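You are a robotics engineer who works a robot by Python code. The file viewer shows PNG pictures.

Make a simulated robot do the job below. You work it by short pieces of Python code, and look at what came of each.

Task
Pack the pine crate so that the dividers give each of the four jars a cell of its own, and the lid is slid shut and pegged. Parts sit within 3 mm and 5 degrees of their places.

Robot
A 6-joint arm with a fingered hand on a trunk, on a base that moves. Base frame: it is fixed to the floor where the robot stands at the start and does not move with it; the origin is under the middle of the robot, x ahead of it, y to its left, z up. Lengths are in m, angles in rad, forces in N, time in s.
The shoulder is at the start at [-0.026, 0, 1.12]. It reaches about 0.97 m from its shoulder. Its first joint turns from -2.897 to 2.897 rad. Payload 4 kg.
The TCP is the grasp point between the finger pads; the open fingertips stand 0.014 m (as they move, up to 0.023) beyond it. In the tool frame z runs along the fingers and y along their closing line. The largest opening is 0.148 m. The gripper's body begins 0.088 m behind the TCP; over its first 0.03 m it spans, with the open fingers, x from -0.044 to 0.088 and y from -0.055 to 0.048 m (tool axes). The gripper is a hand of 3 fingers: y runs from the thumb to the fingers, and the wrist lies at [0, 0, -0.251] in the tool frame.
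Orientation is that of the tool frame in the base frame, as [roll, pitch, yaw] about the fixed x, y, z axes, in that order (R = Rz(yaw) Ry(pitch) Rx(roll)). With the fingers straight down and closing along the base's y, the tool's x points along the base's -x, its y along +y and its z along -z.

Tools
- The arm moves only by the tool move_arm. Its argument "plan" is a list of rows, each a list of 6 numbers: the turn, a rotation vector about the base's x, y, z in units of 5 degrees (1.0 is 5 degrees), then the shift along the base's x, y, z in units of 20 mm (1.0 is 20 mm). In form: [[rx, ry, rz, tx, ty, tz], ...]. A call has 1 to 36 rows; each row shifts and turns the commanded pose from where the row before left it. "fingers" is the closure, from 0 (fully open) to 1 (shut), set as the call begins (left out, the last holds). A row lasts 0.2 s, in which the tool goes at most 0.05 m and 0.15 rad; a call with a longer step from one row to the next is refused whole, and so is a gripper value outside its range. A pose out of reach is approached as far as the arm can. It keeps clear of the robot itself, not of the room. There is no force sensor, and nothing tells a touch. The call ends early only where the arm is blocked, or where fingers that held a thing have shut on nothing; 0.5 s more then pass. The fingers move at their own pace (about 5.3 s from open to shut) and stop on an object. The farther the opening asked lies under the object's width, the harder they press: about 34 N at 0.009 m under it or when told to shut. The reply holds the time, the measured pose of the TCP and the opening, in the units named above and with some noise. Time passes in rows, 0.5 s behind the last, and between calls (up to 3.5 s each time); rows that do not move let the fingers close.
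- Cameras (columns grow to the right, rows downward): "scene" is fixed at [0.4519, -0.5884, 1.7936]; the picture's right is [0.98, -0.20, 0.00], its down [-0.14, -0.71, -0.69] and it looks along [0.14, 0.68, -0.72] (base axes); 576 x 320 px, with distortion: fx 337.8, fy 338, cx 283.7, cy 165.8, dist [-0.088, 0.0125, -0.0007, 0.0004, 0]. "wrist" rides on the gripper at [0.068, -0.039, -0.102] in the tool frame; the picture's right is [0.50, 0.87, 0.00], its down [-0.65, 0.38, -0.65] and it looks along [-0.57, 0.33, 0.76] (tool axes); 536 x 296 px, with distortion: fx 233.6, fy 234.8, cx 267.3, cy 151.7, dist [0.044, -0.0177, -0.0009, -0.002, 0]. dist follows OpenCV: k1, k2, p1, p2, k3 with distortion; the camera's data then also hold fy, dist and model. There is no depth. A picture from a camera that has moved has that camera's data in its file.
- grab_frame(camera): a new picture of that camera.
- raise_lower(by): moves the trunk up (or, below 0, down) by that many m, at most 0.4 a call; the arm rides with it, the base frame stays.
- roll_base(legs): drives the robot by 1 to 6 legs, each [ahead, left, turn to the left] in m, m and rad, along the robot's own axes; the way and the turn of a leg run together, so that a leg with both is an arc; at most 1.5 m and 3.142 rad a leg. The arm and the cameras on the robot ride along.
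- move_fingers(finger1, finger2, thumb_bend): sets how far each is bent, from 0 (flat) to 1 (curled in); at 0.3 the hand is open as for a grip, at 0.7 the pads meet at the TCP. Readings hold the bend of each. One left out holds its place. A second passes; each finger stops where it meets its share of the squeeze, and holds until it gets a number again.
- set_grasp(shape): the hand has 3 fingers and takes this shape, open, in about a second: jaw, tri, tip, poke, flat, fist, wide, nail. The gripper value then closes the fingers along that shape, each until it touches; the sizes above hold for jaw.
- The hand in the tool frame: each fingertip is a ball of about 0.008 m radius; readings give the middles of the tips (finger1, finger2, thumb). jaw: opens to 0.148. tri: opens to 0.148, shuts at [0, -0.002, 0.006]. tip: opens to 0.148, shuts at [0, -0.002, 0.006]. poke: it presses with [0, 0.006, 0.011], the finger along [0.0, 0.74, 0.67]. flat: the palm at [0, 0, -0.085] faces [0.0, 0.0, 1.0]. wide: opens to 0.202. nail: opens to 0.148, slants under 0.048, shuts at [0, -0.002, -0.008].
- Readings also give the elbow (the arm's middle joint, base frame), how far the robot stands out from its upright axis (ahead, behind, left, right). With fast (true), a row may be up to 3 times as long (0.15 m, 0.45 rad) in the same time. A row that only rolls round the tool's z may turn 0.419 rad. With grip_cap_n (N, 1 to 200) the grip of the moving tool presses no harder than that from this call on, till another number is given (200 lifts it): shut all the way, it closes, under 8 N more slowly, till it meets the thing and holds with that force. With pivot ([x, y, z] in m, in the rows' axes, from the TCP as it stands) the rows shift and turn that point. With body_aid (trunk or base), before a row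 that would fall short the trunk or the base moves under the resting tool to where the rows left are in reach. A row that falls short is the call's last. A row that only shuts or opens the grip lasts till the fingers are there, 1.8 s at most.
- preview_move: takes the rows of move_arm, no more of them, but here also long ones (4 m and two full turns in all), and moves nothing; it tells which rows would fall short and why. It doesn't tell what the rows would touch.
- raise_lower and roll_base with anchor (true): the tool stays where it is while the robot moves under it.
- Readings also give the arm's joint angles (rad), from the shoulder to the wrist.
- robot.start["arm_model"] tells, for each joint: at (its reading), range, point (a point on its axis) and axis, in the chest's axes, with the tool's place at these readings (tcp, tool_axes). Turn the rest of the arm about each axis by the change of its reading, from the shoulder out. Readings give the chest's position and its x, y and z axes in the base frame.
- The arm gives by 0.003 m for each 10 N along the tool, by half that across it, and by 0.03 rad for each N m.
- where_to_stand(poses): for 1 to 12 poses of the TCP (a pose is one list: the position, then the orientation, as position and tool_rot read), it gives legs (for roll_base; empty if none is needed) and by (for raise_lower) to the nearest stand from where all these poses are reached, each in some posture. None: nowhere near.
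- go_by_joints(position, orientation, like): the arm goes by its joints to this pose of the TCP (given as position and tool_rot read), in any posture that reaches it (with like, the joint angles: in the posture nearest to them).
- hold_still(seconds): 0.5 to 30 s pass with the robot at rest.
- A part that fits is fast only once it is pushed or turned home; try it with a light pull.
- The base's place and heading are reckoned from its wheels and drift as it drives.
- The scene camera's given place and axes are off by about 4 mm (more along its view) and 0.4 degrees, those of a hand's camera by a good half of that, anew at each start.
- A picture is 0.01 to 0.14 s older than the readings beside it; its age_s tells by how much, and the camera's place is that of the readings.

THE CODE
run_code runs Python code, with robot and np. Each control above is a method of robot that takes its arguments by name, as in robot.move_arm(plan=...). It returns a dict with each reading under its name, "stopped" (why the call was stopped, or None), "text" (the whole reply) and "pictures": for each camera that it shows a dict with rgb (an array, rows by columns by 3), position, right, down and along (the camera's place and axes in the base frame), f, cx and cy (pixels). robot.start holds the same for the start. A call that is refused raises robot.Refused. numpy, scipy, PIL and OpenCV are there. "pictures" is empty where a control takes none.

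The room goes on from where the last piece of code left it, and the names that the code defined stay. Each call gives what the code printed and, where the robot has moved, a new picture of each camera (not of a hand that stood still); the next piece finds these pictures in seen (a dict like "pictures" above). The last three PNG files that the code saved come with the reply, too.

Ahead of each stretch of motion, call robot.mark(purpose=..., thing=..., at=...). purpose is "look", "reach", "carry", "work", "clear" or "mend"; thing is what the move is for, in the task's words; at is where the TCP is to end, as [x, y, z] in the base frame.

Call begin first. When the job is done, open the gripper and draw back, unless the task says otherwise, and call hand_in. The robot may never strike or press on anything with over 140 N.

Request:
begin()

```text
The code runs in /workdir/runs/start0.
time: 0.0
position: [0.3257, -0.2481, 1.2587]
tool_rot: [-3.141, 0.0, 3.14]
grip_width: 0.1479
shape: jaw
bend: [0.3, 0.3, 0.3]
fingertips: [[0.071, 0.041, 0.0068], [-0.071, 0.0414, 0.006], [-0.0004, -0.082, 0.0056]]
joint angles: [0.702, 0.014, 0.0, 1.496, 0.089, 1.527, -2.272]
elbow: [0.0582, -0.0261, 1.4842]
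trunk travel left (down, up): [-0.27, 0.047]
robot x, y, heading: [-0.0021, -0.0018, 0.004]
stands out: [0.408, 0.281, 0.347, 0.34]
chest position: [-0.0549, 0.0008, 1.1251]
chest axes: [[0.9905, 0.0, -0.1372], [0.0, 1.0, 0.0], [0.1372, 0.0, 0.9905]]
at 0 s; pictures: scene, wrist
```

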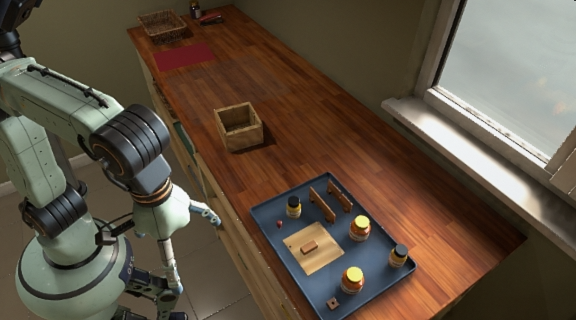

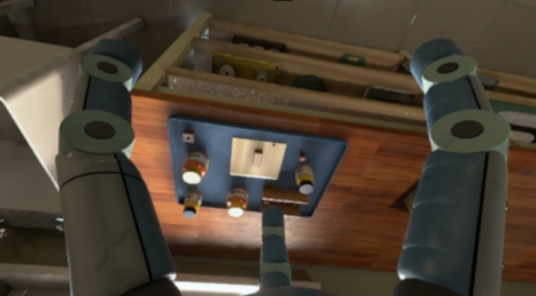

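```python
import cv2, json
from PIL import Image
s=robot.start
for k,v in s.items():
    if k not in('pictures','text'): print(k,v)
for c,p in s['pictures'].items():
    print(c,{k:v for k,v in p.items() if k!='rgb'})
def zoom(img,box,k,name):
    x0,y0,x1,y1=box
    im=cv2.resize(np.ascontiguousarray(img[y0:y1,x0:x1]),None,fx=k,fy=k,interpolation=cv2.INTER_CUBIC)
    Image.fromarray(im).save(name)
sc=s['pictures']['scene']['rgb']
zoom(sc,(240,160,430,320),6,'a.png')
zoom(sc,(195,85,285,165),10,'b.png')
zoom(s['pictures']['wrist']['rgb'],(150,100,370,240),5,'c.png')
```

```text
stopped None
time 0.0
position [0.3257, -0.2481, 1.2587]
tool_rot [-3.141, 0.0, 3.14]
grip_width 0.1479
shape jaw
bend [0.3, 0.3, 0.3]
fingertips [[0.071, 0.041, 0.0068], [-0.071, 0.0414, 0.006], [-0.0004, -0.082, 0.0056]]
joint angles [0.702, 0.014, 0.0, 1.496, 0.089, 1.527, -2.272]
elbow [0.0582, -0.0261, 1.4842]
trunk travel left (down, up) [-0.27, 0.047]
robot x, y, heading [-0.0021, -0.0018, 0.004]
stands out [0.408, 0.281, 0.347, 0.34]
chest position [-0.0549, 0.0008, 1.1251]
chest axes [[0.9905, 0.0, -0.1372], [0.0, 1.0, 0.0], [0.1372, 0.0, 0.9905]]
arm_model {'at': [0.70127, 0.01309, 0.0, 1.49592, 0.08901, 1.52681, -2.27155], 'range': [[-2.86234, 2.86234], [-1.46608, 2.05949], [0.0, 0.0], [0.03491, 2.56563], [-2.86234, 2.86234], [-2.00713, 2.00713], [-3.00197, 3.00197]], 'point': [[0.03, 0.0, -0.1675], [0.03, 0.0, 0.0], [0.0311, -0.001, 0.1123], [0.0628, -0.0277, 0.3739], [0.1453, -0.0974, 0.4186], [0.3245, -0.2488, 0.4332], [0.3342, -0.2488, 0.3638]], 'axis': [[0.0, 0.0, -1.0], [0.6453, 0.764, 0.0], [0.0, 0.0, 0.0], [0.6453, 0.764, 0.0], [0.7625, -0.644, 0.0618], [0.6385, 0.7645, 0.0887], [0.1377, -0.0001, -0.9905]], 'slides': [False, False, False, False, False, False, False], 'tcp': [0.3591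, -0.2488, 0.1849], 'tool_axes': [[-0.9905, -0.0002, -0.1377], [-0.0002, 1.0, -0.0001], [0.1377, -0.0001, -0.9905]]}
scene {'position': array([ 0.4519, -0.5884,  1.7936]), 'right': array([ 0.9804, -0.1969,  0.    ]), 'down': array([-0.1424, -0.7088, -0.6909]), 'along': array([ 0.1361,  0.6774, -0.723 ]), 'f': 337.8, 'cx': 283.7, 'cy': 165.8, 'fy': 338.0, 'dist': array([-0.088 ,  0.0125, -0.0007,  0.0004,  0.    ]), 'model': 'radial', 'age_s': 0.058}
wrist {'position': array([ 0.2558, -0.2874,  1.3607]), 'right': array([-0.501 ,  0.8654, -0.    ]), 'down': array([0.6549, 0.3791, 0.6537]), 'along': array([ 0.5658,  0.3275, -0.7567]), 'f': 233.6, 'cx': 267.3, 'cy': 151.7, 'fy': 234.8, 'dist': array([ 0.044 , -0.0177, -0.0009, -0.002 ,  0.    ]), 'model': 'radial', 'age_s': 0.029}
at 0 s; pictures: a.png, b.png, c.png
```

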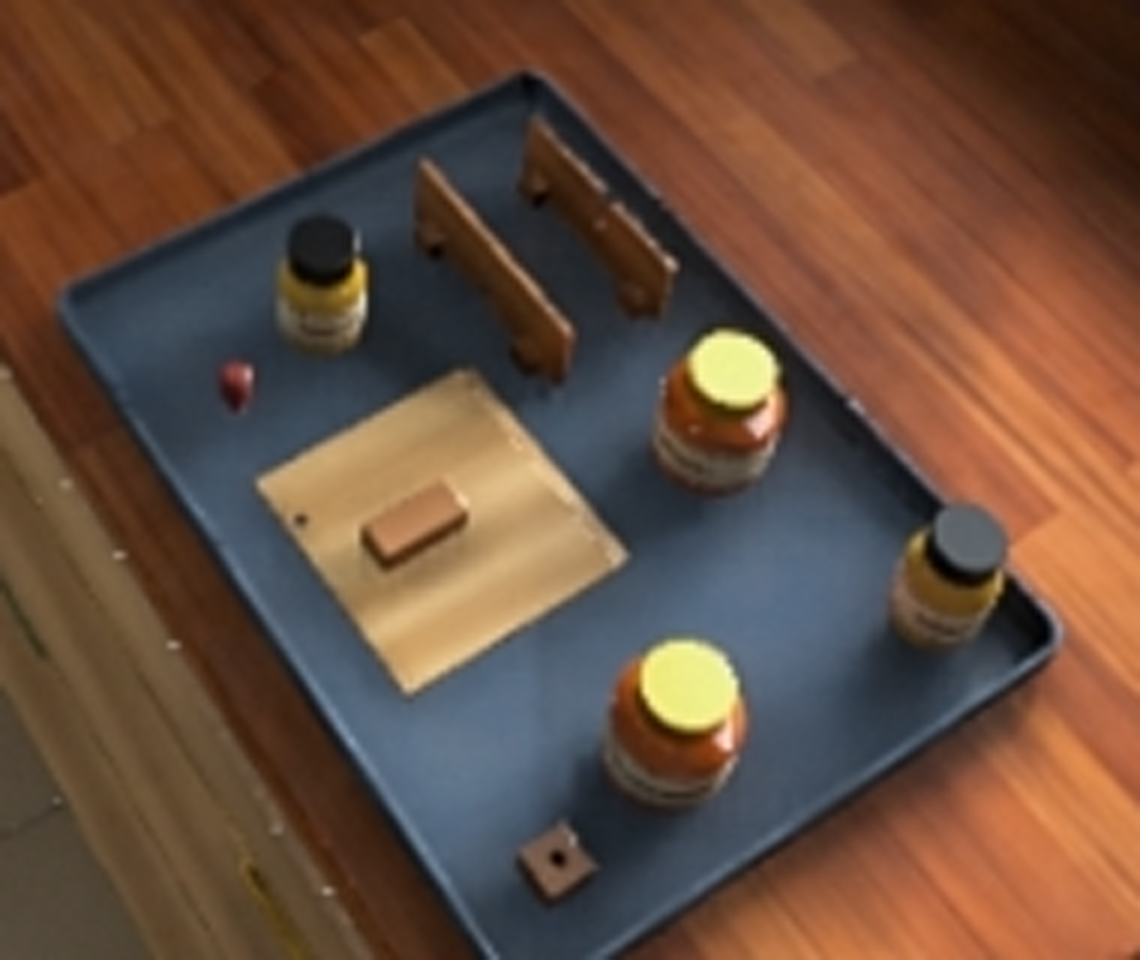

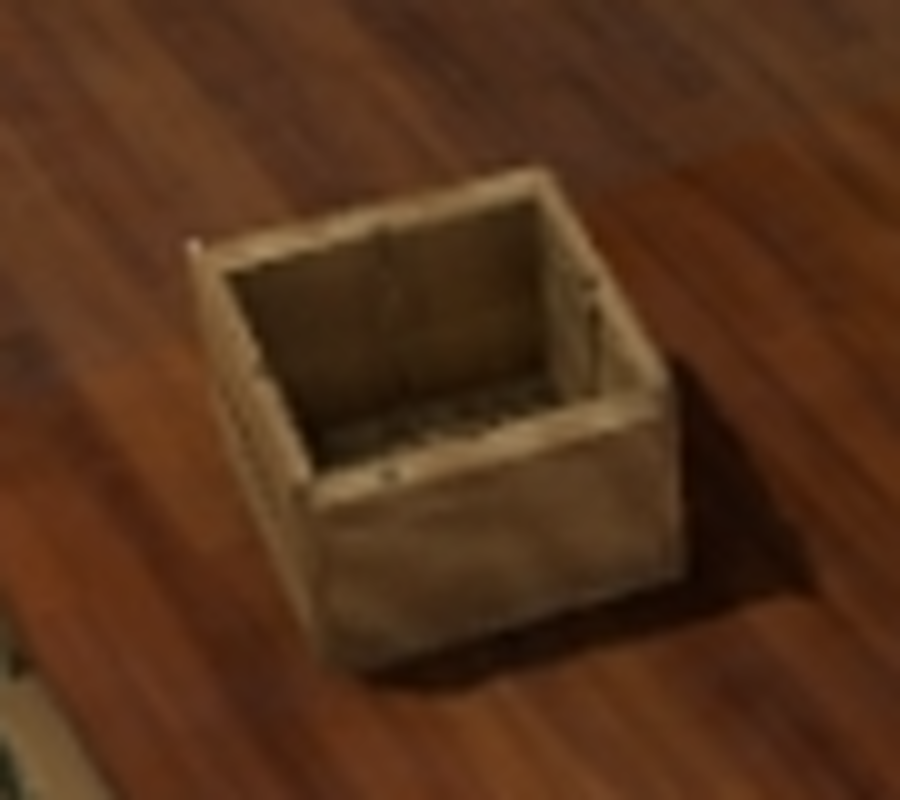

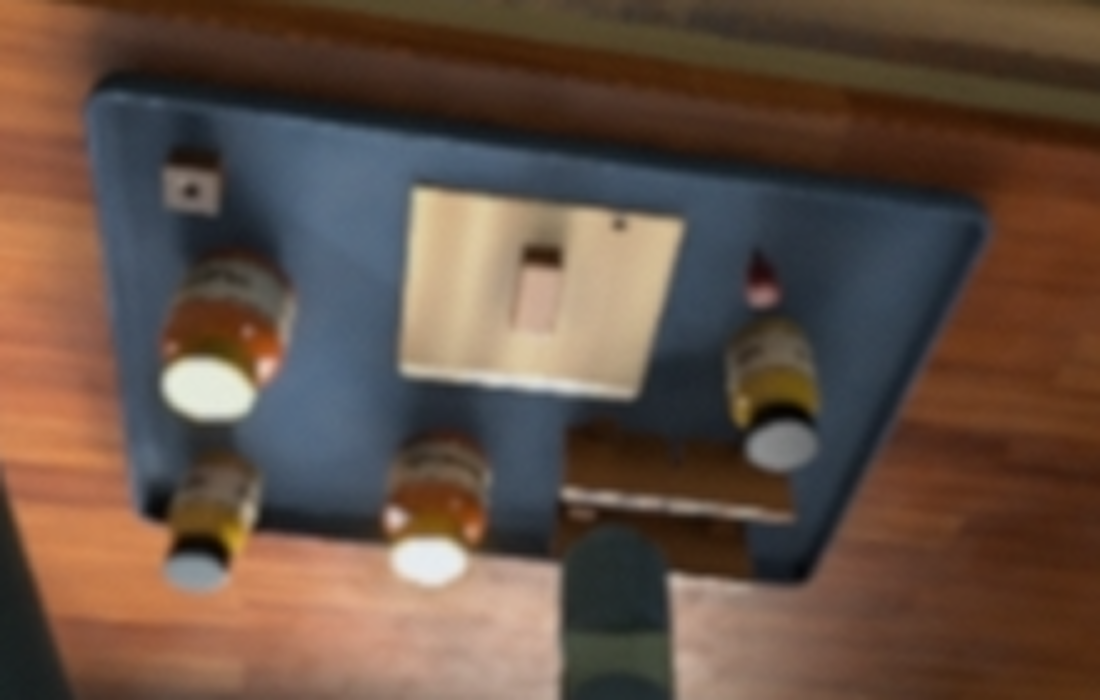

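```python
from scipy.spatial.transform import Rotation as Rot
def K(p): return np.array([[p['f'],0,p['cx']],[0,p['fy'],p['cy']],[0,0,1.]])
def Rc(p): return np.array([p['right'],p['down'],p['along']],float)
def ray(p,uv):
    n=cv2.undistortPointsIter(np.array([[uv]],float),K(p),np.array(p['dist'],float),None,None,(3,50,1e-9))[0,0]
    d=Rc(p).T@np.array([n[0],n[1],1]); return np.array(p['position'],float),d/np.linalg.norm(d)
def onz(p,uv,z):
    o,d=ray(p,uv); return o+d*(z-o[2])/d[2]
def proj(p,X):
    X=np.atleast_2d(np.array(X,float)); c=(X-p['position'])@Rc(p).T
    return cv2.projectPoints(c,np.zeros(3),np.zeros(3),K(p),np.array(p['dist'],float))[0][:,0]
def tri(*obs):
    A=np.zeros((3,3));b=np.zeros(3);R=[]
    for p,uv in obs:
        o,d=ray(p,uv);M=np.eye(3)-np.outer(d,d);A+=M;b+=M@o;R.append((o,M))
    X=np.linalg.solve(A,b);return X,[round(float(np.linalg.norm(M@(X-o)))*1000,1) for o,M in R]
def grab(cam,n=8):
    ps=[robot.grab_frame(camera=cam)['pictures'][cam] for i in range(n)]
    p=dict(ps[-1]);p['f32']=np.mean([q['rgb'].astype(np.float32) for q in ps],0);p['rgb']=p['f32'].round().astype(np.uint8)
    for k in('position','right','down','along'): p[k]=np.mean([q[k] for q in ps],0)
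    return p
np.set_printoptions(precision=4,suppress=True)
r=robot.grab_frame(camera='scene');print(r['text'])
S0=grab('scene',12);W0=grab('wrist',12)
def z2(u,v,box,k): return ((u+.5)/k-.5+box[0],(v+.5)/k-.5+box[1])
A=lambda u,v:z2(u,v,(240,160),6);C=lambda u,v:z2(u,v,(150,100),5)
for n,a,c in [('lid c1',(257,484),(685,218)),('lid c2',(408,694),(414,186)),('lid c3',(630,556),(400,374)),('lid c4',(469,368),(637,399)),('hole',(301,520),(620,224)),('block hole',(558,858),(191,190)),('jarA',(689,685),(208,387)),('jarB',(733,369),(429,560)),('s1',(324,243),(781,444)),('s2',(969,536),(196,570)),('peg',(236,375),(762,295))]:
    print(n,*tri((S0,A(*a)),(W0,C(*c))))
zoom(S0['rgb'],(265,170,365,240),12,'a.png')
zoom((255*(S0['f32']/255)**0.6).astype(np.uint8),(205,95,275,160),15,'b.png')
zoom(S0['rgb'],(0,0,576,320),2.5,'c.png')
```

```text
taken
lid c1 [ 0.5549 -0.0561  0.8959] [1.7, 1.7]
lid c2 [ 0.6008 -0.1855  0.9028] [2.0, 2.0]
lid c3 [ 0.7255 -0.1372  0.9029] [1.8, 1.8]
lid c4 [ 0.6785 -0.0097  0.8993] [0.5, 0.5]
hole [ 0.5715 -0.0846  0.9014] [2.3, 2.3]
block hole [ 0.644  -0.2795  0.9179] [1.1, 1.1]
jarA [ 0.7105 -0.2363  0.9703] [1.1, 1.1]
jarB [ 0.787  -0.0831  0.9696] [1.3, 1.3]
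s1 [0.6083 0.0331 0.9678] [2.2, 2.2]
s2 [ 0.8628 -0.1932  0.9684] [1.4, 1.4]
peg [ 0.5526 -0.0143  0.9333] [2.0, 2.0]
at 0 s; pictures: a.png, b.png, c.png
```

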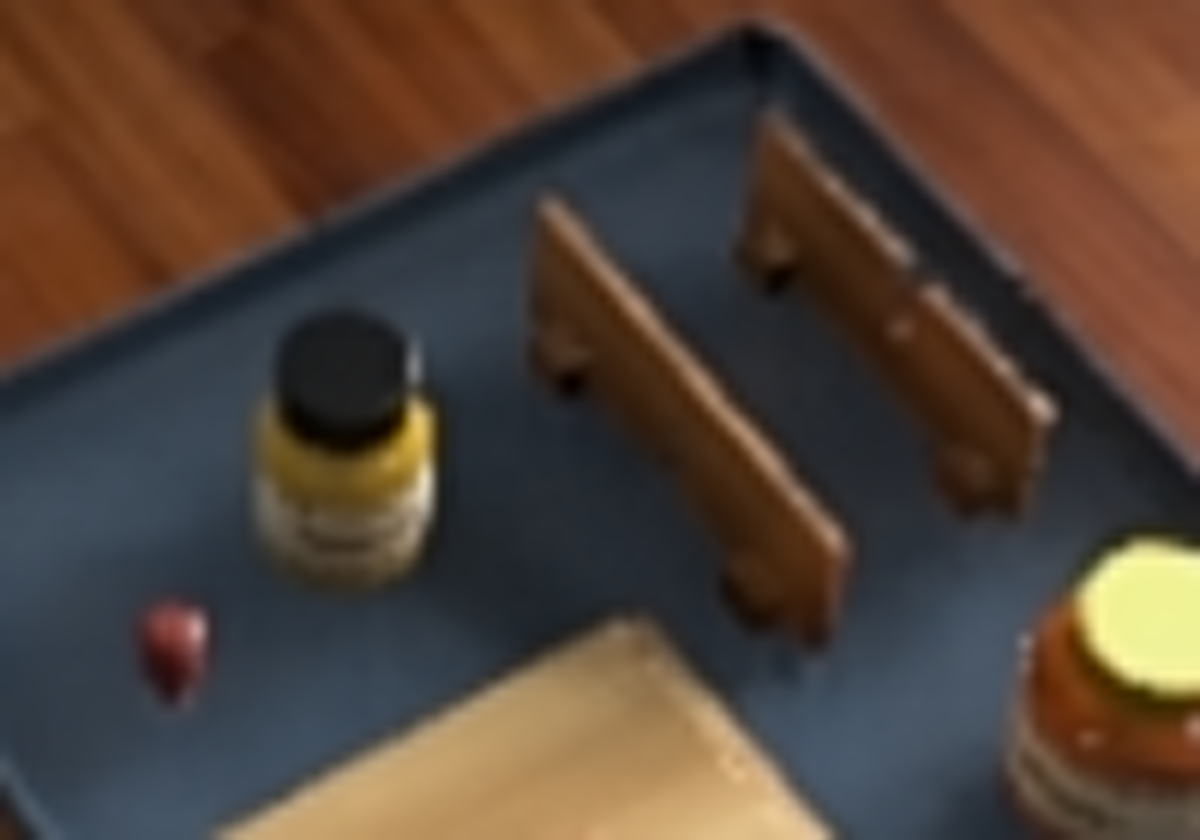

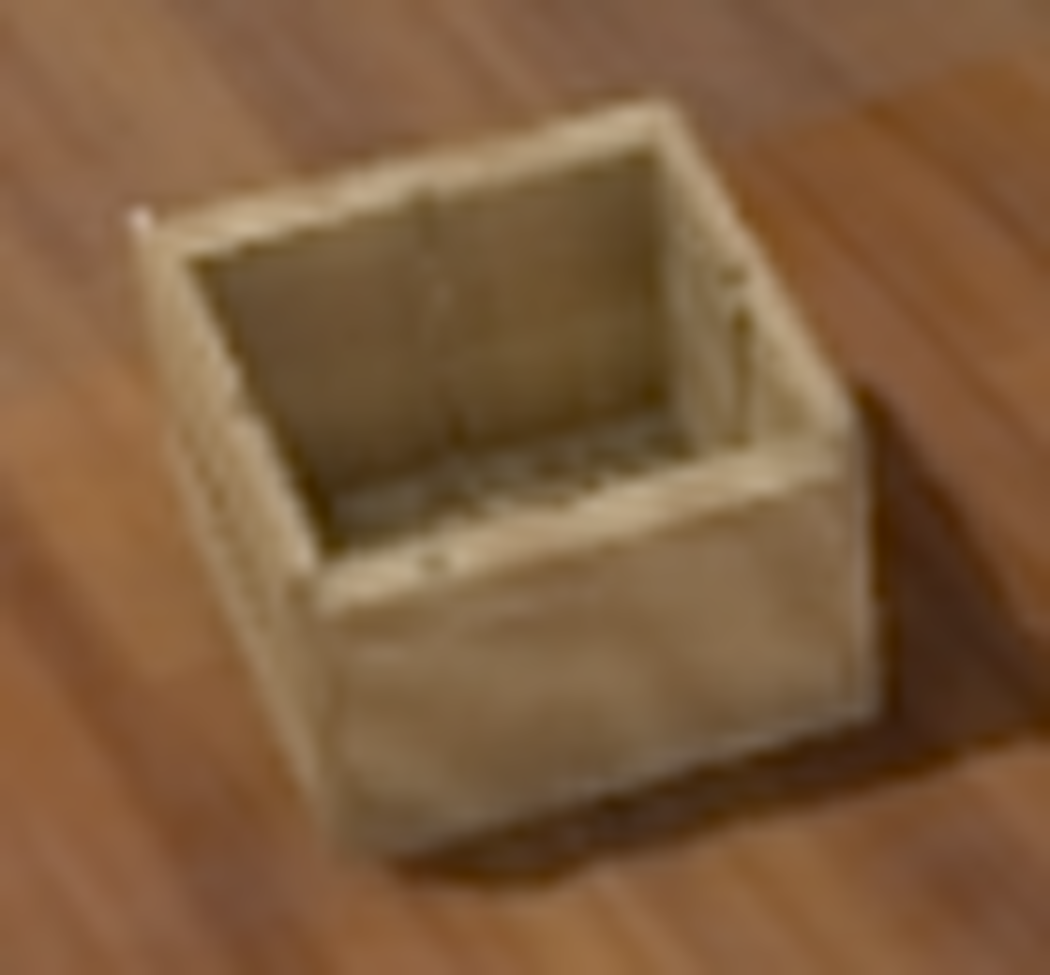

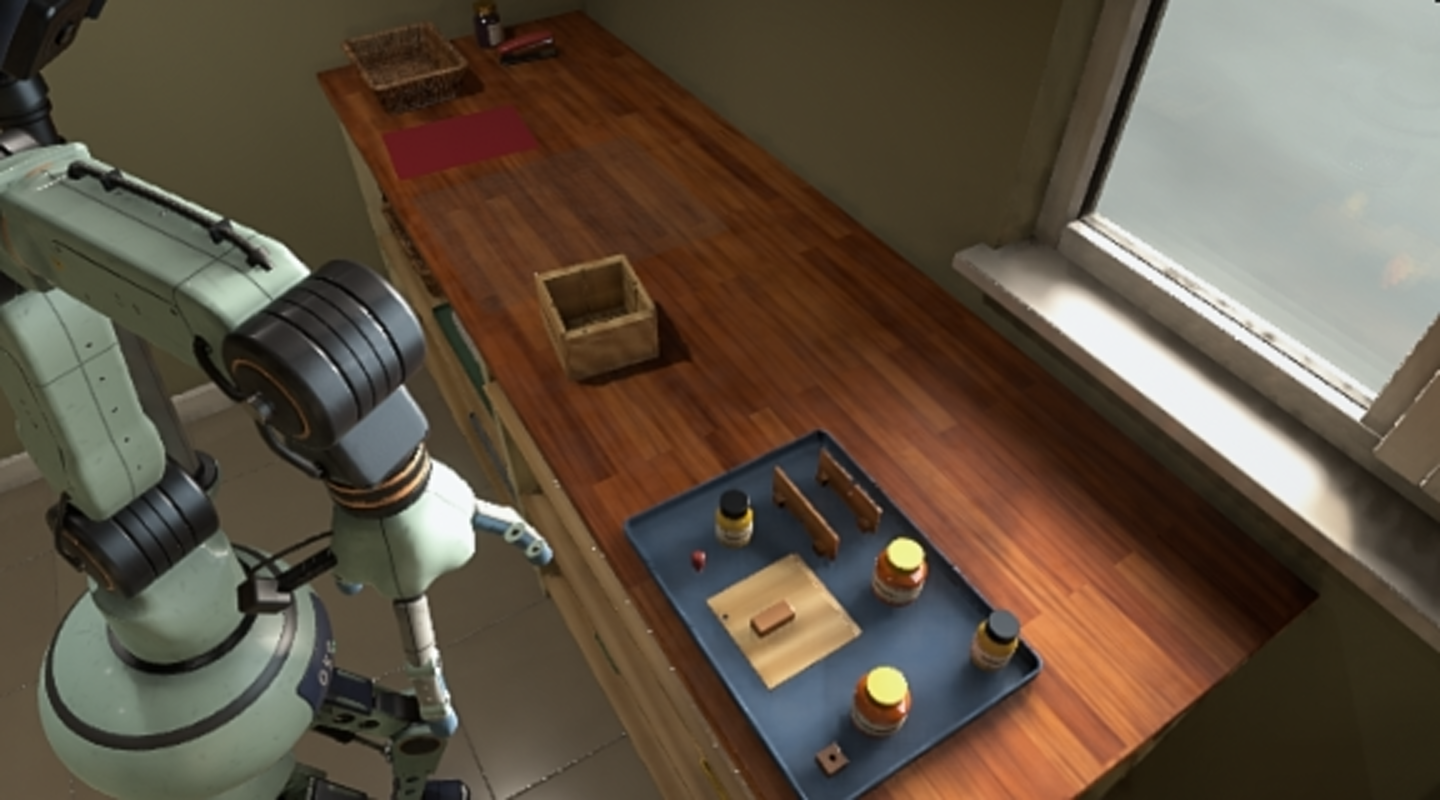

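```python
B=lambda u,v:z2(u,v,(205,95),15);A2=lambda u,v:z2(u,v,(265,170),12);F=lambda u,v:z2(u,v,(0,0),2.5)
for zt in(0.89,):
    b1=onz(S0,B(338,862),zt);b2=onz(S0,B(880,712),zt);print('bottom',b1,b2,np.linalg.norm(b2-b1),np.degrees(np.arctan2(*(b2-b1)[1::-1])))
for z in(0.98,0.99,1.0):
    print(z,[onz(S0,B(*q),z)[:2] for q in[(295,590),(858,425),(668,95),(135,220)]])
for z in (0.935,0.945):
    print('div',z,[onz(S0,A2(*q),z)[:2] for q in[(548,200),(842,548),(770,108),(1048,412),(922,282)]])
print('div bottoms',onz(S0,A2(820,648),0.895),onz(S0,A2(1018,518),0.895))
print('edge',[onz(S0,F(*q),0.89)[:2] for q in[(318,75),(490,375),(600,555),(755,795)]])
print('back',[onz(S0,F(*q),0.89)[:2] for q in[(585,12),(1318,595)]])
print('tray',[onz(S0,F(*q),0.905)[:2] for q in[(624,523),(820,428),(1044,665)]])
def ortho(p,z,c,size,res=0.0005,ang=0,gamma=1):
    n=int(size[0]/res),int(size[1]/res)
    a,b=np.meshgrid((np.arange(n[0])-n[0]/2+.5)*res,-(np.arange(n[1])-n[1]/2+.5)*res)
    ca,sa=np.cos(ang),np.sin(ang)
    X=np.stack([c[0]+ca*a-sa*b,c[1]+sa*a+ca*b,np.full_like(a,z)],-1)
    uv=fproj(p,X).astype(np.float32)
    im=cv2.remap(p.get('f32',p['rgb']).astype(np.float32),uv[...,0],uv[...,1],cv2.INTER_CUBIC)
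    return (255*(np.clip(im,0,255)/255)**gamma).astype(np.uint8)
def fproj(p,X):
    c=(np.asarray(X,float)-p['position'])@Rc(p).T;x=c[...,0]/c[...,2];y=c[...,1]/c[...,2];k1,k2,p1,p2,_=p['dist'];r=x*x+y*y;f=1+k1*r+k2*r*r
    u=p['f']*(x*f+2*p1*x*y+p2*(r+2*x*x))+p['cx'];v=p['fy']*(y*f+p1*(r+2*y*y)+2*p2*x*y)+p['cy']
    bad=(c[...,2]<=0)|(r>2.6)
    return np.stack([np.where(bad,-1e3,u),np.where(bad,-1e3,v)],-1)
Image.fromarray(ortho(S0,0.89,(0.55,0.1),(1.2,1.2),0.0012)).save('a.png')
zoom(W0['rgb'],(0,0,536,296),2.5,'c.png')
```

```text
bottom [0.4221 0.3734 0.89  ] [0.5679 0.4023 0.89  ] 0.14863777752265062 11.186115672891514
0.98 [array([0.4226, 0.376 ]), array([0.5676, 0.4113]), array([0.5383, 0.5626]), array([0.3917, 0.5355])]
0.99 [array([0.4229, 0.3642]), array([0.5662, 0.399 ]), array([0.5372, 0.5485]), array([0.3925, 0.5217])]
1.0 [array([0.4233, 0.3523]), array([0.5648, 0.3868]), array([0.5362, 0.5343]), array([0.3932, 0.5079])]
div 0.935 [array([0.6815, 0.1067]), array([ 0.7266, -0.0224]), array([0.7517, 0.1272]), array([0.7935, 0.0087]), array([0.7743, 0.058 ])]
div 0.945 [array([0.6788, 0.0986]), array([ 0.7234, -0.029 ]), array([0.7482, 0.1189]), array([0.7895, 0.0018]), array([0.7706, 0.0504])]
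div bottoms [ 0.7242 -0.0258  0.895 ] [0.7894 0.0038 0.895 ]
edge [array([-0.1199,  1.6259]), array([0.3024, 0.4109]), array([0.4348, 0.043 ]), array([ 0.5597, -0.2911])]
back [array([0.5855, 1.875 ]), array([ 1.3233, -0.2084])]
tray [array([0.4714, 0.0763]), array([0.7691, 0.1882]), array([ 0.9185, -0.2227])]
at 0 s; pictures: a.png, c.png
```

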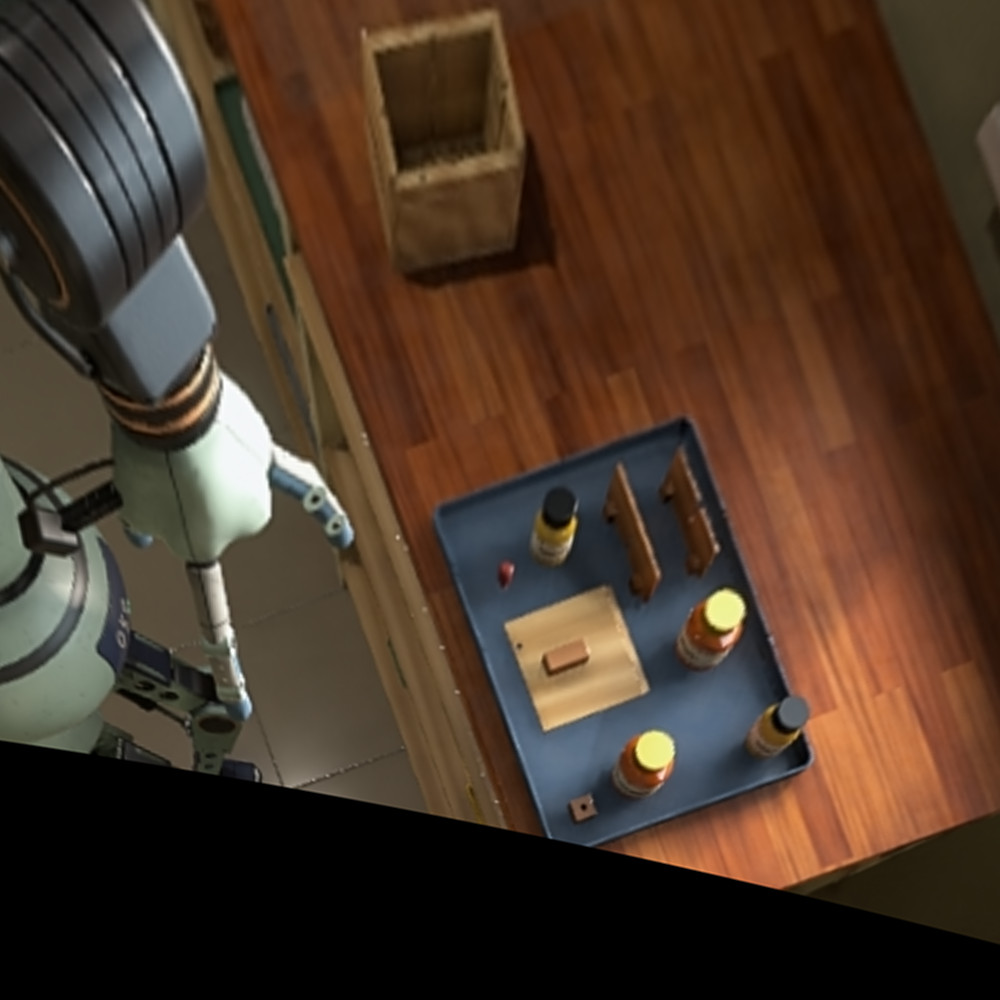

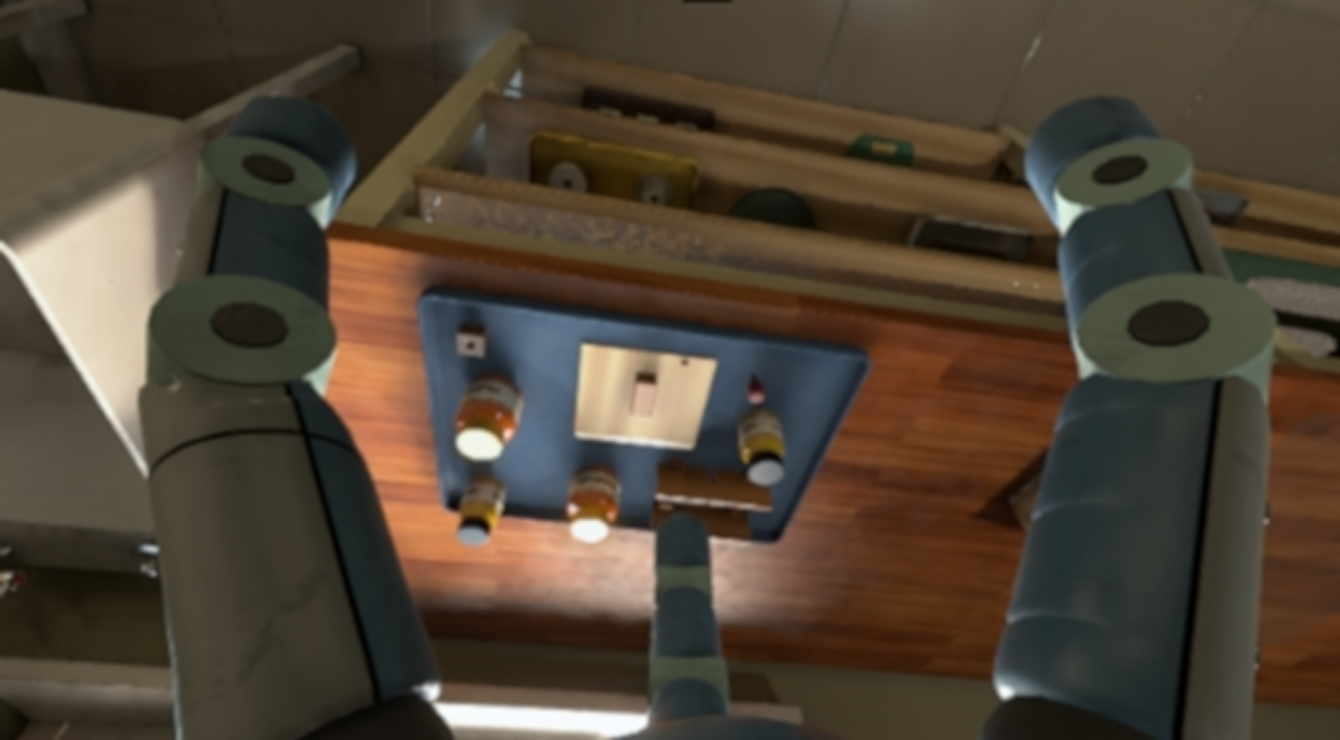

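```python
def ori(yaw): return [np.pi,0,yaw]
P={'farjar':[0.863,-0.193,0.965],'farjar_up':[0.863,-0.193,1.07],'jarB':[0.787,-0.083,0.965],'jarA':[0.71,-0.236,0.965],'div':[0.771,0.06,0.935],'crate':[0.48,0.47,0.94],'crate_up':[0.48,0.5,1.1],'lid':[0.63,-0.1,0.915],'peg':[0.553,-0.014,0.93]}
print(robot.where_to_stand(poses=[v+ori(np.pi) for v in P.values()])['text'])
for k,v in P.items():
    print(k,robot.where_to_stand(poses=[v+ori(np.pi)])['text'])
print(robot.where_to_stand(poses=[v+ori(np.pi) for k,v in P.items() if 'far' not in k])['text'])
print(robot.preview_move(plan=[[0,0,0,(0.771-0.3257)/.02,(0.06+0.248)/.02,(0.935-1.2587)/.02]])['text'])
```

```text
legs: None
by: None
farjar legs: [[0.3, -0.375, 0.0]]
by: 0.0
farjar_up legs: [[0.3, -0.375, 0.0]]
by: 0.0
jarB legs: [[0.225, -0.15, 0.0]]
by: 0.0
jarA legs: [[0.225, -0.15, 0.0]]
by: 0.0
div legs: [[0.225, -0.15, 0.0]]
by: 0.0
crate legs: [[0.075, 0.15, 0.0]]
by: 0.0
crate_up legs: [[0.075, 0.225, 0.0]]
by: 0.0
lid legs: [[0.075, -0.075, 0.0]]
by: 0.0
peg legs: []
by: 0.0
legs: [[0.15, 0.0, 0.0]]
by: 0.0
would fall short: row 1 (row 1: the arm is stretched; short by 0.118 m and 0.0 rad; no clear posture reaches the last pose from here; it does with the base 0.2 m ahead and 0.0 to the left; with body_aid the robot looks for a place from which the rows are in reach)
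fingertips at the last pose, as now bent (base frame): [[0.7, 0.1, 0.928], [0.842, 0.1, 0.928], [0.771, -0.023, 0.928]]
at 0 s; pictures: scene, wrist
```

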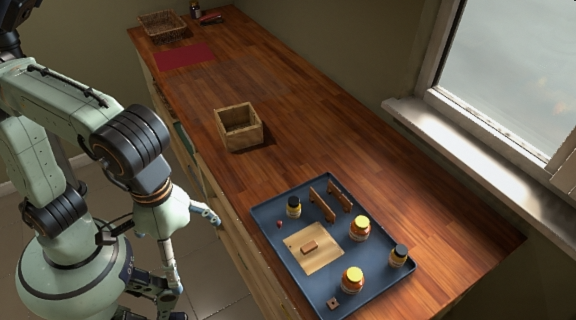

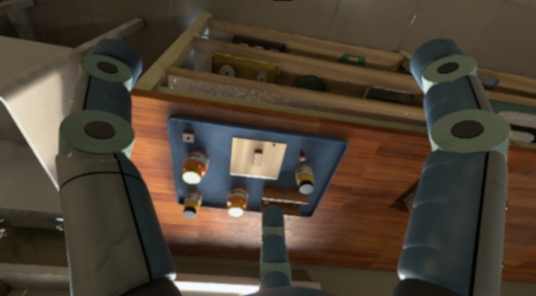

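```python
ps=[robot.grab_frame(camera='wrist') for i in range(6)]
print(ps[0].keys())
for q in ps: 
    q=q['pictures']['wrist'];print(q['position'],q['along'],q['right'])
robot.mark(purpose='reach',thing='divider',at=[0.476,-0.248,1.259])
r=robot.roll_base(legs=[[0.15,0,0]]);print(r['text'])
W1=grab('wrist',8);S1=grab('scene',8)
print(W1['position'],W1['along'])
```

```text
dict_keys(['stopped', 'text', 'taken', 'pictures'])
[ 0.2558 -0.2874  1.3607] [ 0.5658  0.3275 -0.7567] [-0.501   0.8654 -0.    ]
[ 0.2558 -0.2874  1.3607] [ 0.5658  0.3275 -0.7567] [-0.501   0.8654 -0.    ]
[ 0.2558 -0.2874  1.3607] [ 0.5658  0.3275 -0.7567] [-0.501   0.8654 -0.    ]
[ 0.2558 -0.2874  1.3607] [ 0.5658  0.3275 -0.7567] [-0.501   0.8654 -0.    ]
[ 0.2558 -0.2874  1.3607] [ 0.5658  0.3275 -0.7567] [-0.501   0.8654 -0.    ]
[ 0.2558 -0.2874  1.3607] [ 0.5658  0.3275 -0.7567] [-0.501   0.8654 -0.    ]
time: 1.7
position: [0.477, -0.2472, 1.2586]
tool_rot: [-3.141, 0.0, -3.141]
grip_width: 0.1479
shape: jaw
bend: [0.3, 0.3, 0.3]
fingertips: [[0.071, 0.041, 0.0068], [-0.071, 0.0414, 0.006], [-0.0004, -0.082, 0.0056]]
joint angles: [0.702, 0.012, 0.0, 1.496, 0.089, 1.527, -2.272]
elbow: [0.2113, -0.0274, 1.4867]
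trunk travel left (down, up): [-0.27, 0.047]
robot x, y, heading: [0.1483, 0.0011, 0.002]
stands out: [0.409, 0.281, 0.347, 0.34]
chest position: [0.0973, 0.0006, 1.1245]
chest axes: [[0.9905, 0.0016, -0.1378], [-0.0016, 1.0, 0.0], [0.1378, 0.0002, 0.9905]]
[ 0.4086 -0.2876  1.3593] [ 0.5636  0.3285 -0.758 ]
at 2 s; pictures: scene, wrist
```

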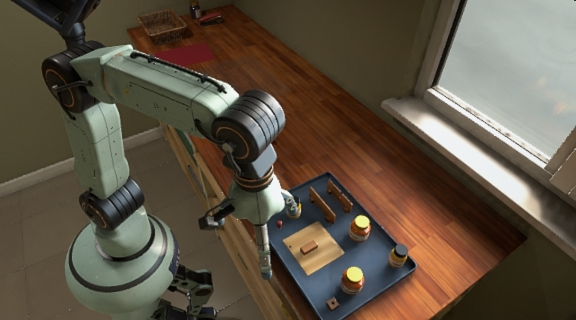

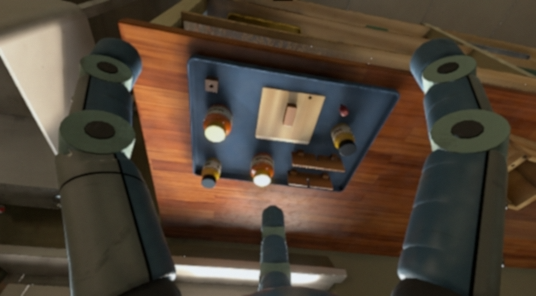

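```python
zoom(W1['rgb'],(275,95,365,200),10,'a.png')
zoom(W1['rgb'],(190,70,330,195),8,'b.png')
for i in range(4):
    q=robot.hold_still(seconds=0.5);w=robot.grab_frame(camera='wrist')['pictures']['wrist']
    print(q['time'],q['position'],q['tool_rot'],q['robot x, y, heading'],w['position'],w['along'],w['right'])
```

```text
2.2 [0.4769, -0.2472, 1.2587] [-3.141, 0.0, -3.141] [0.1487, 0.0011, 0.002] [ 0.4084 -0.2876  1.3593] [ 0.5638  0.3285 -0.7578] [-0.5026  0.8645  0.0007]
2.7 [0.4768, -0.2472, 1.2587] [-3.141, 0.0, -3.141] [0.1487, 0.0011, 0.002] [ 0.4083 -0.2876  1.3594] [ 0.5639  0.3285 -0.7577] [-0.5026  0.8645  0.0007]
3.2 [0.4768, -0.2472, 1.2587] [-3.141, 0.0, -3.141] [0.1487, 0.0011, 0.002] [ 0.4083 -0.2876  1.3594] [ 0.5639  0.3285 -0.7577] [-0.5026  0.8645  0.0007]
3.8 [0.4768, -0.2472, 1.2588] [-3.141, 0.0, -3.141] [0.1487, 0.0011, 0.002] [ 0.4083 -0.2876  1.3594] [ 0.5639  0.3285 -0.7577] [-0.5026  0.8645  0.0007]
at 4 s; pictures: scene, wrist, a.png, b.png
```

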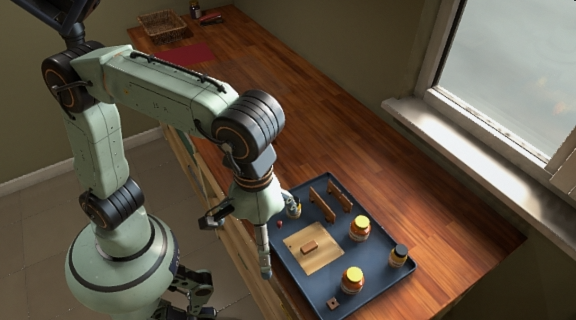

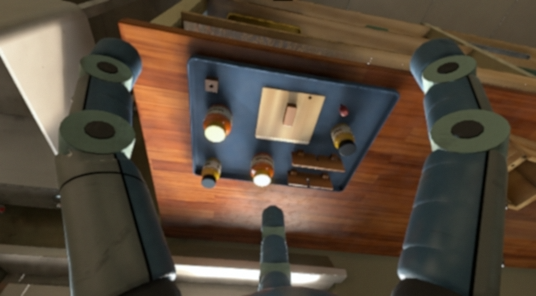

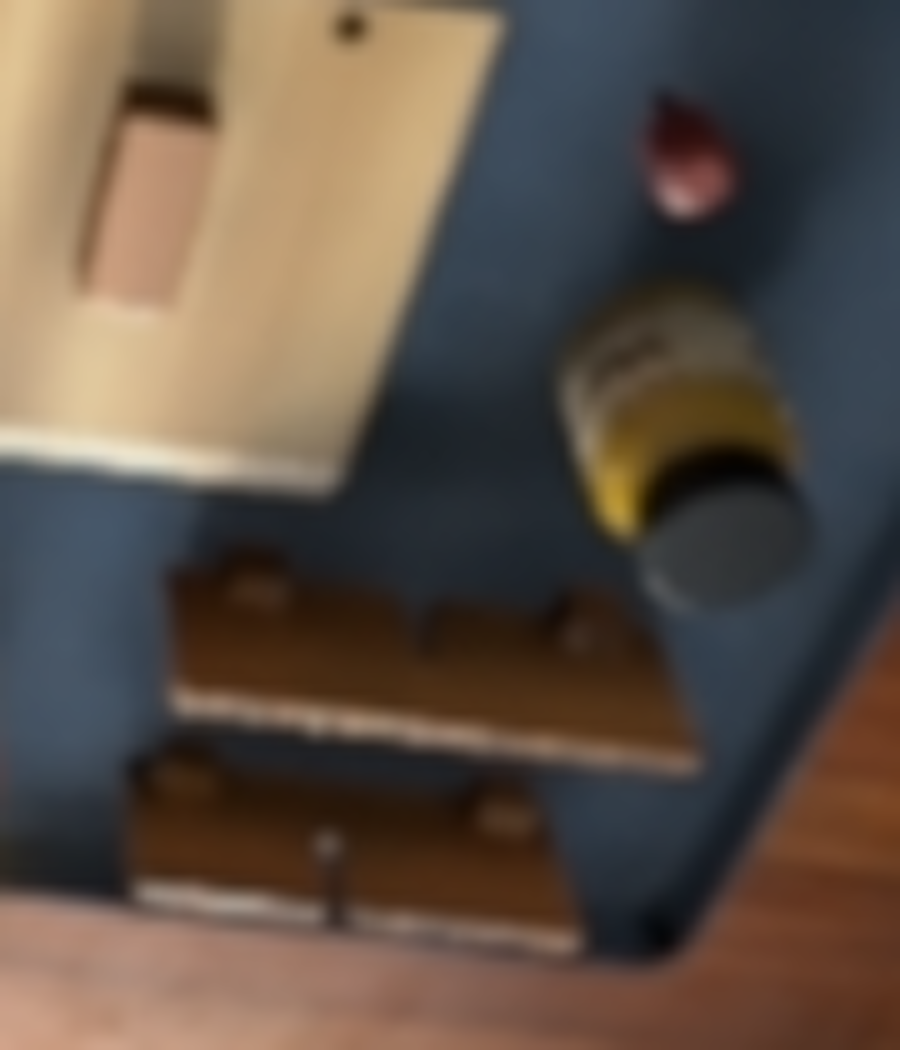

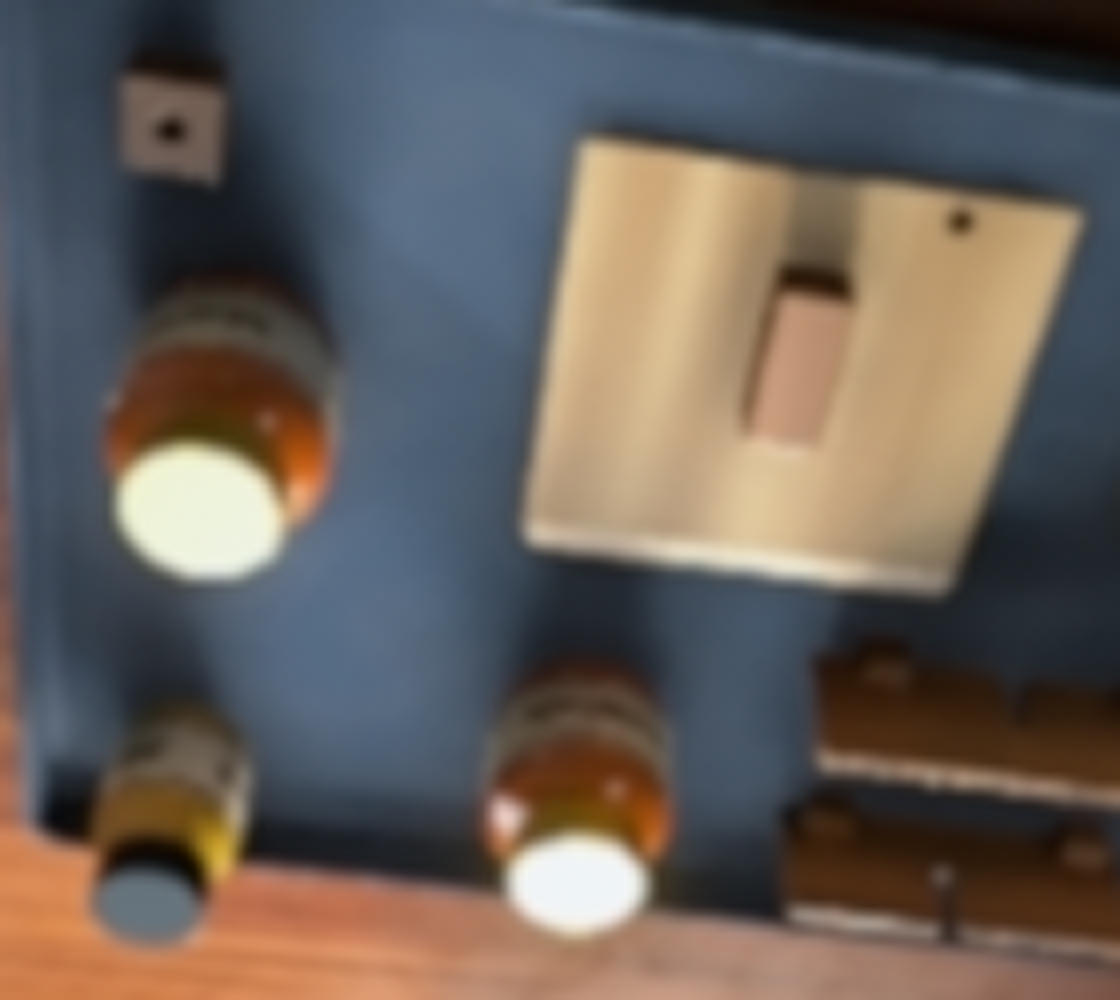

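```python
from scipy.spatial.transform import Slerp
from scipy.interpolate import PchipInterpolator
ST={'r':q}
def Rof(r): return Rot.from_euler('xyz',r['tool_rot'])
def Rpsi(psi): return Rot.from_euler('xyz',[np.pi,0,np.radians(psi+90)])   # psi: azimuth of the tool's y
CMD={'p':np.array(q['position'],float),'R':Rof(q)}
def show(r):
    R=Rof(r).as_matrix()
    print('t',r['time'],'stop',r['stopped'],'pos',r['position'],'err mm',((np.array(r['position'])-CMD['p'])*1000).round(1),'psi %.2f'%np.degrees(np.arctan2(R[1,1],R[0,1])),'rot err deg',np.degrees((Rof(r)*CMD['R'].inv()).as_rotvec()).round(2),'\n  w',r['grip_width'],'bend',r['bend'],'tips',r['fingertips'],'q',r['joint angles'])
def path_pts(pts,rad):
    pts=[np.array(p,float) for p in pts];out=[pts[0]]
    for i in range(1,len(pts)-1):
        a,b,c=pts[i-1:i+2];l1=np.linalg.norm(a-b);l2=np.linalg.norm(c-b)
        d1=min(rad,l1*(0.5 if i>1 else .9));d2=min(rad,l2*(0.5 if i<len(pts)-2 else .9))
        p0=b+(a-b)/l1*d1;p2=b+(c-b)/l2*d2
        out+=[(1-t)**2*p0+2*t*(1-t)*b+t*t*p2 for t in np.linspace(0,1,12)]
    out.append(pts[-1]);return np.array(out)
def mkplan(pts,R=None,step=0.04,rstep=0.13,rad=0.04,rspan=(0,1),nmin=1,ease=True):
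    R0=CMD['R'];R=R0 if R is None else R
    P=path_pts([CMD['p']]+list(pts),rad);s=np.r_[0,np.cumsum(np.linalg.norm(np.diff(P,axis=0),axis=1))]
    rv=(R*R0.inv()).as_rotvec()
    for n in range(nmin,37):
        w=np.minimum(1,np.minimum(np.arange(n)+1,n-np.arange(n))/3.) if ease else np.ones(n)
        u=np.r_[0,np.cumsum(w)/w.sum()]
        X=np.stack([np.interp(u*s[-1],s,P[:,k]) for k in range(3)],1) if s[-1]>1e-9 else np.tile(P[0],(n+1,1))
        f=np.clip((u-rspan[0])/(rspan[1]-rspan[0]),0,1)
        dX=np.diff(X,axis=0);dR=np.diff(f)[:,None]*rv
        if np.linalg.norm(dX,axis=1).max()<=step+1e-9 and np.linalg.norm(dR,axis=1).max()<=rstep: break
    return np.c_[np.degrees(dR)/5,dX/0.02].tolist(),X[-1],R
LOG=[]
def go(pts,R=None,fingers=None,cap=None,wait=0,**k):
    plan,p,R=mkplan(pts,R,**k);plan+= [[0]*6]*wait
    a={}
    if fingers is not None:a['fingers']=float(fingers)
    if cap is not None:a['grip_cap_n']=cap
    r=robot.move_arm(plan=plan,**a);CMD['p']=p;CMD['R']=R;ST['r']=r;LOG.append(r);show(r)
    if r['stopped']: print(r['text'])
    return r
def pv(pts,R=None,**k): print(robot.preview_move(plan=mkplan(pts,R,**k)[0])['text'])
V={}
def snap(name,n=8):
    p=grab('wrist',n);r=ST['r'];p['tcp']=np.array(r['position'],float);p['R']=Rof(r).as_matrix();p['tips']=np.array(r['fingertips']);p['bend']=r['bend']
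    p['given']={k:p[k].copy() for k in('position','right','down','along')};V[name]=p;return p
for nm,p,r_ in(('w0',W0,robot.start),('w1',W1,q)):
    p['tcp']=np.array(r_['position'],float);p['R']=Rof(r_).as_matrix();p['tips']=np.array(r_['fingertips']);p['given']={k:p[k].copy() for k in('position','right','down','along')};V[nm]=p
tgt=[0.44,0.425,1.10]
pv([tgt],Rpsi(90),step=0.048)
robot.mark(purpose='look',thing='crate',at=tgt)
go([tgt],Rpsi(90),step=0.048)
p=snap('c0');zoom(p['rgb'],(150,40,390,240),5,'a.png')
```

```text
every row is in reach
fingertips at the last pose, as now bent (base frame): [[0.368, 0.465, 1.093], [0.51, 0.466, 1.093], [0.44, 0.343, 1.093]]
t 7.6 stop None pos [0.4392, 0.426, 1.0985] err mm [-0.8  1.  -1.5] psi 90.03 rot err deg [-0.15 -0.    0.03] 
  w 0.1479 bend [0.3, 0.3, 0.3] tips [[0.071, 0.041, 0.0068], [-0.071, 0.0414, 0.006], [-0.0004, -0.082, 0.0056]] q [-0.988, 0.358, 0.0, 1.515, -0.126, 1.197, -0.543]
at 8 s; pictures: scene, wrist, a.png
```

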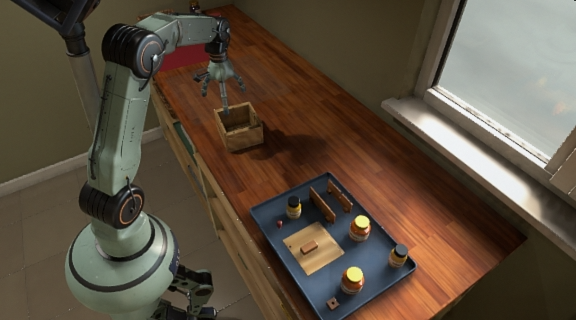

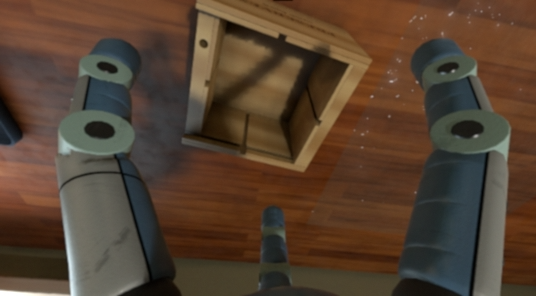

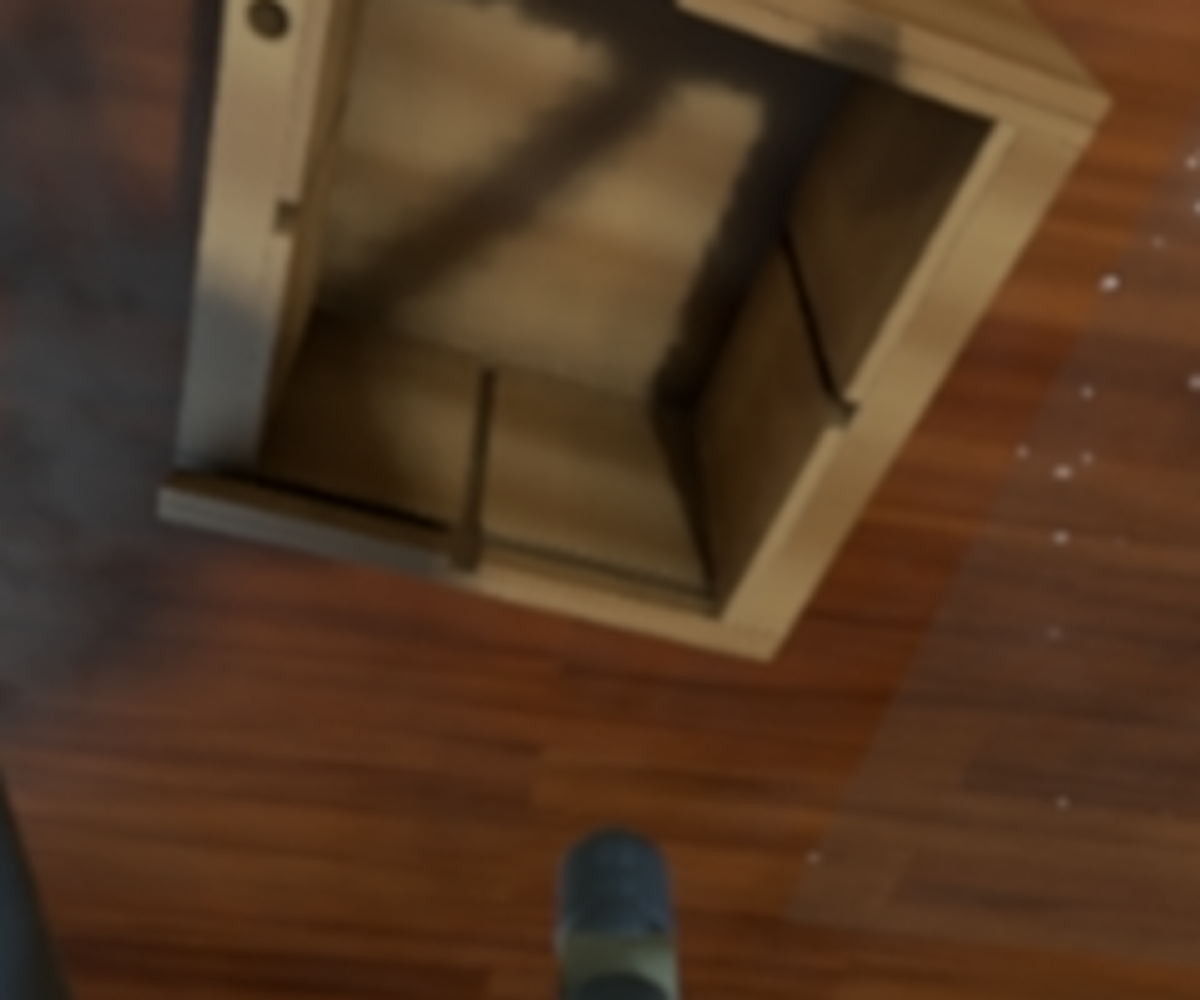

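```python
def mount_samples():
    T=[];Q=[]
    for n,p in V.items():
        g=p['given'];T.append(p['R'].T@(g['position']-p['tcp']));Q.append(Rot.from_matrix(p['R'].T@Rc(g).T))
    return np.array(T),Rot.concatenate(Q)
T,Q=mount_samples();print(T,np.degrees((Q*Q.mean().inv()).as_rotvec()),Q.mean().as_matrix())
MT={'t':T.mean(0),'R':Q.mean().as_matrix()}
def remount(p,t=None,Rm=None):
    t=MT['t'] if t is None else t;Rm=MT['R'] if Rm is None else Rm
    p['position']=p['tcp']+p['R']@t;M=p['R']@Rm;p['right'],p['down'],p['along']=M.T;return p
for p in V.values(): remount(p)
p=V['c0']
Image.fromarray(ortho(p,0.985,(0.48,0.462),(0.2,0.2),0.0002,np.radians(11),0.7)).save('a.png')
def zg(p,box,k,name,g=0.7): zoom((255*(np.clip(p.get('f32',p['rgb']),0,255)/255.)**g).astype(np.uint8),box,k,name)
zg(p,(170,0,380,180),7,'b.png')
sc=grab('scene');zg(sc,(170,30,280,160),8,'c.png')
```

```text
[[ 0.0698 -0.0395 -0.102 ]
 [ 0.0682 -0.0404 -0.1005]
 [ 0.0684 -0.0388 -0.1023]] [[ 0.0072 -0.0369 -0.0119]
 [ 0.0205  0.0827  0.004 ]
 [-0.0277 -0.0458  0.0079]] [[ 0.5022 -0.6548 -0.5648]
 [ 0.8648  0.3796  0.3288]
 [-0.0009 -0.6536  0.7568]]
at 8 s; pictures: a.png, b.png, c.png
```

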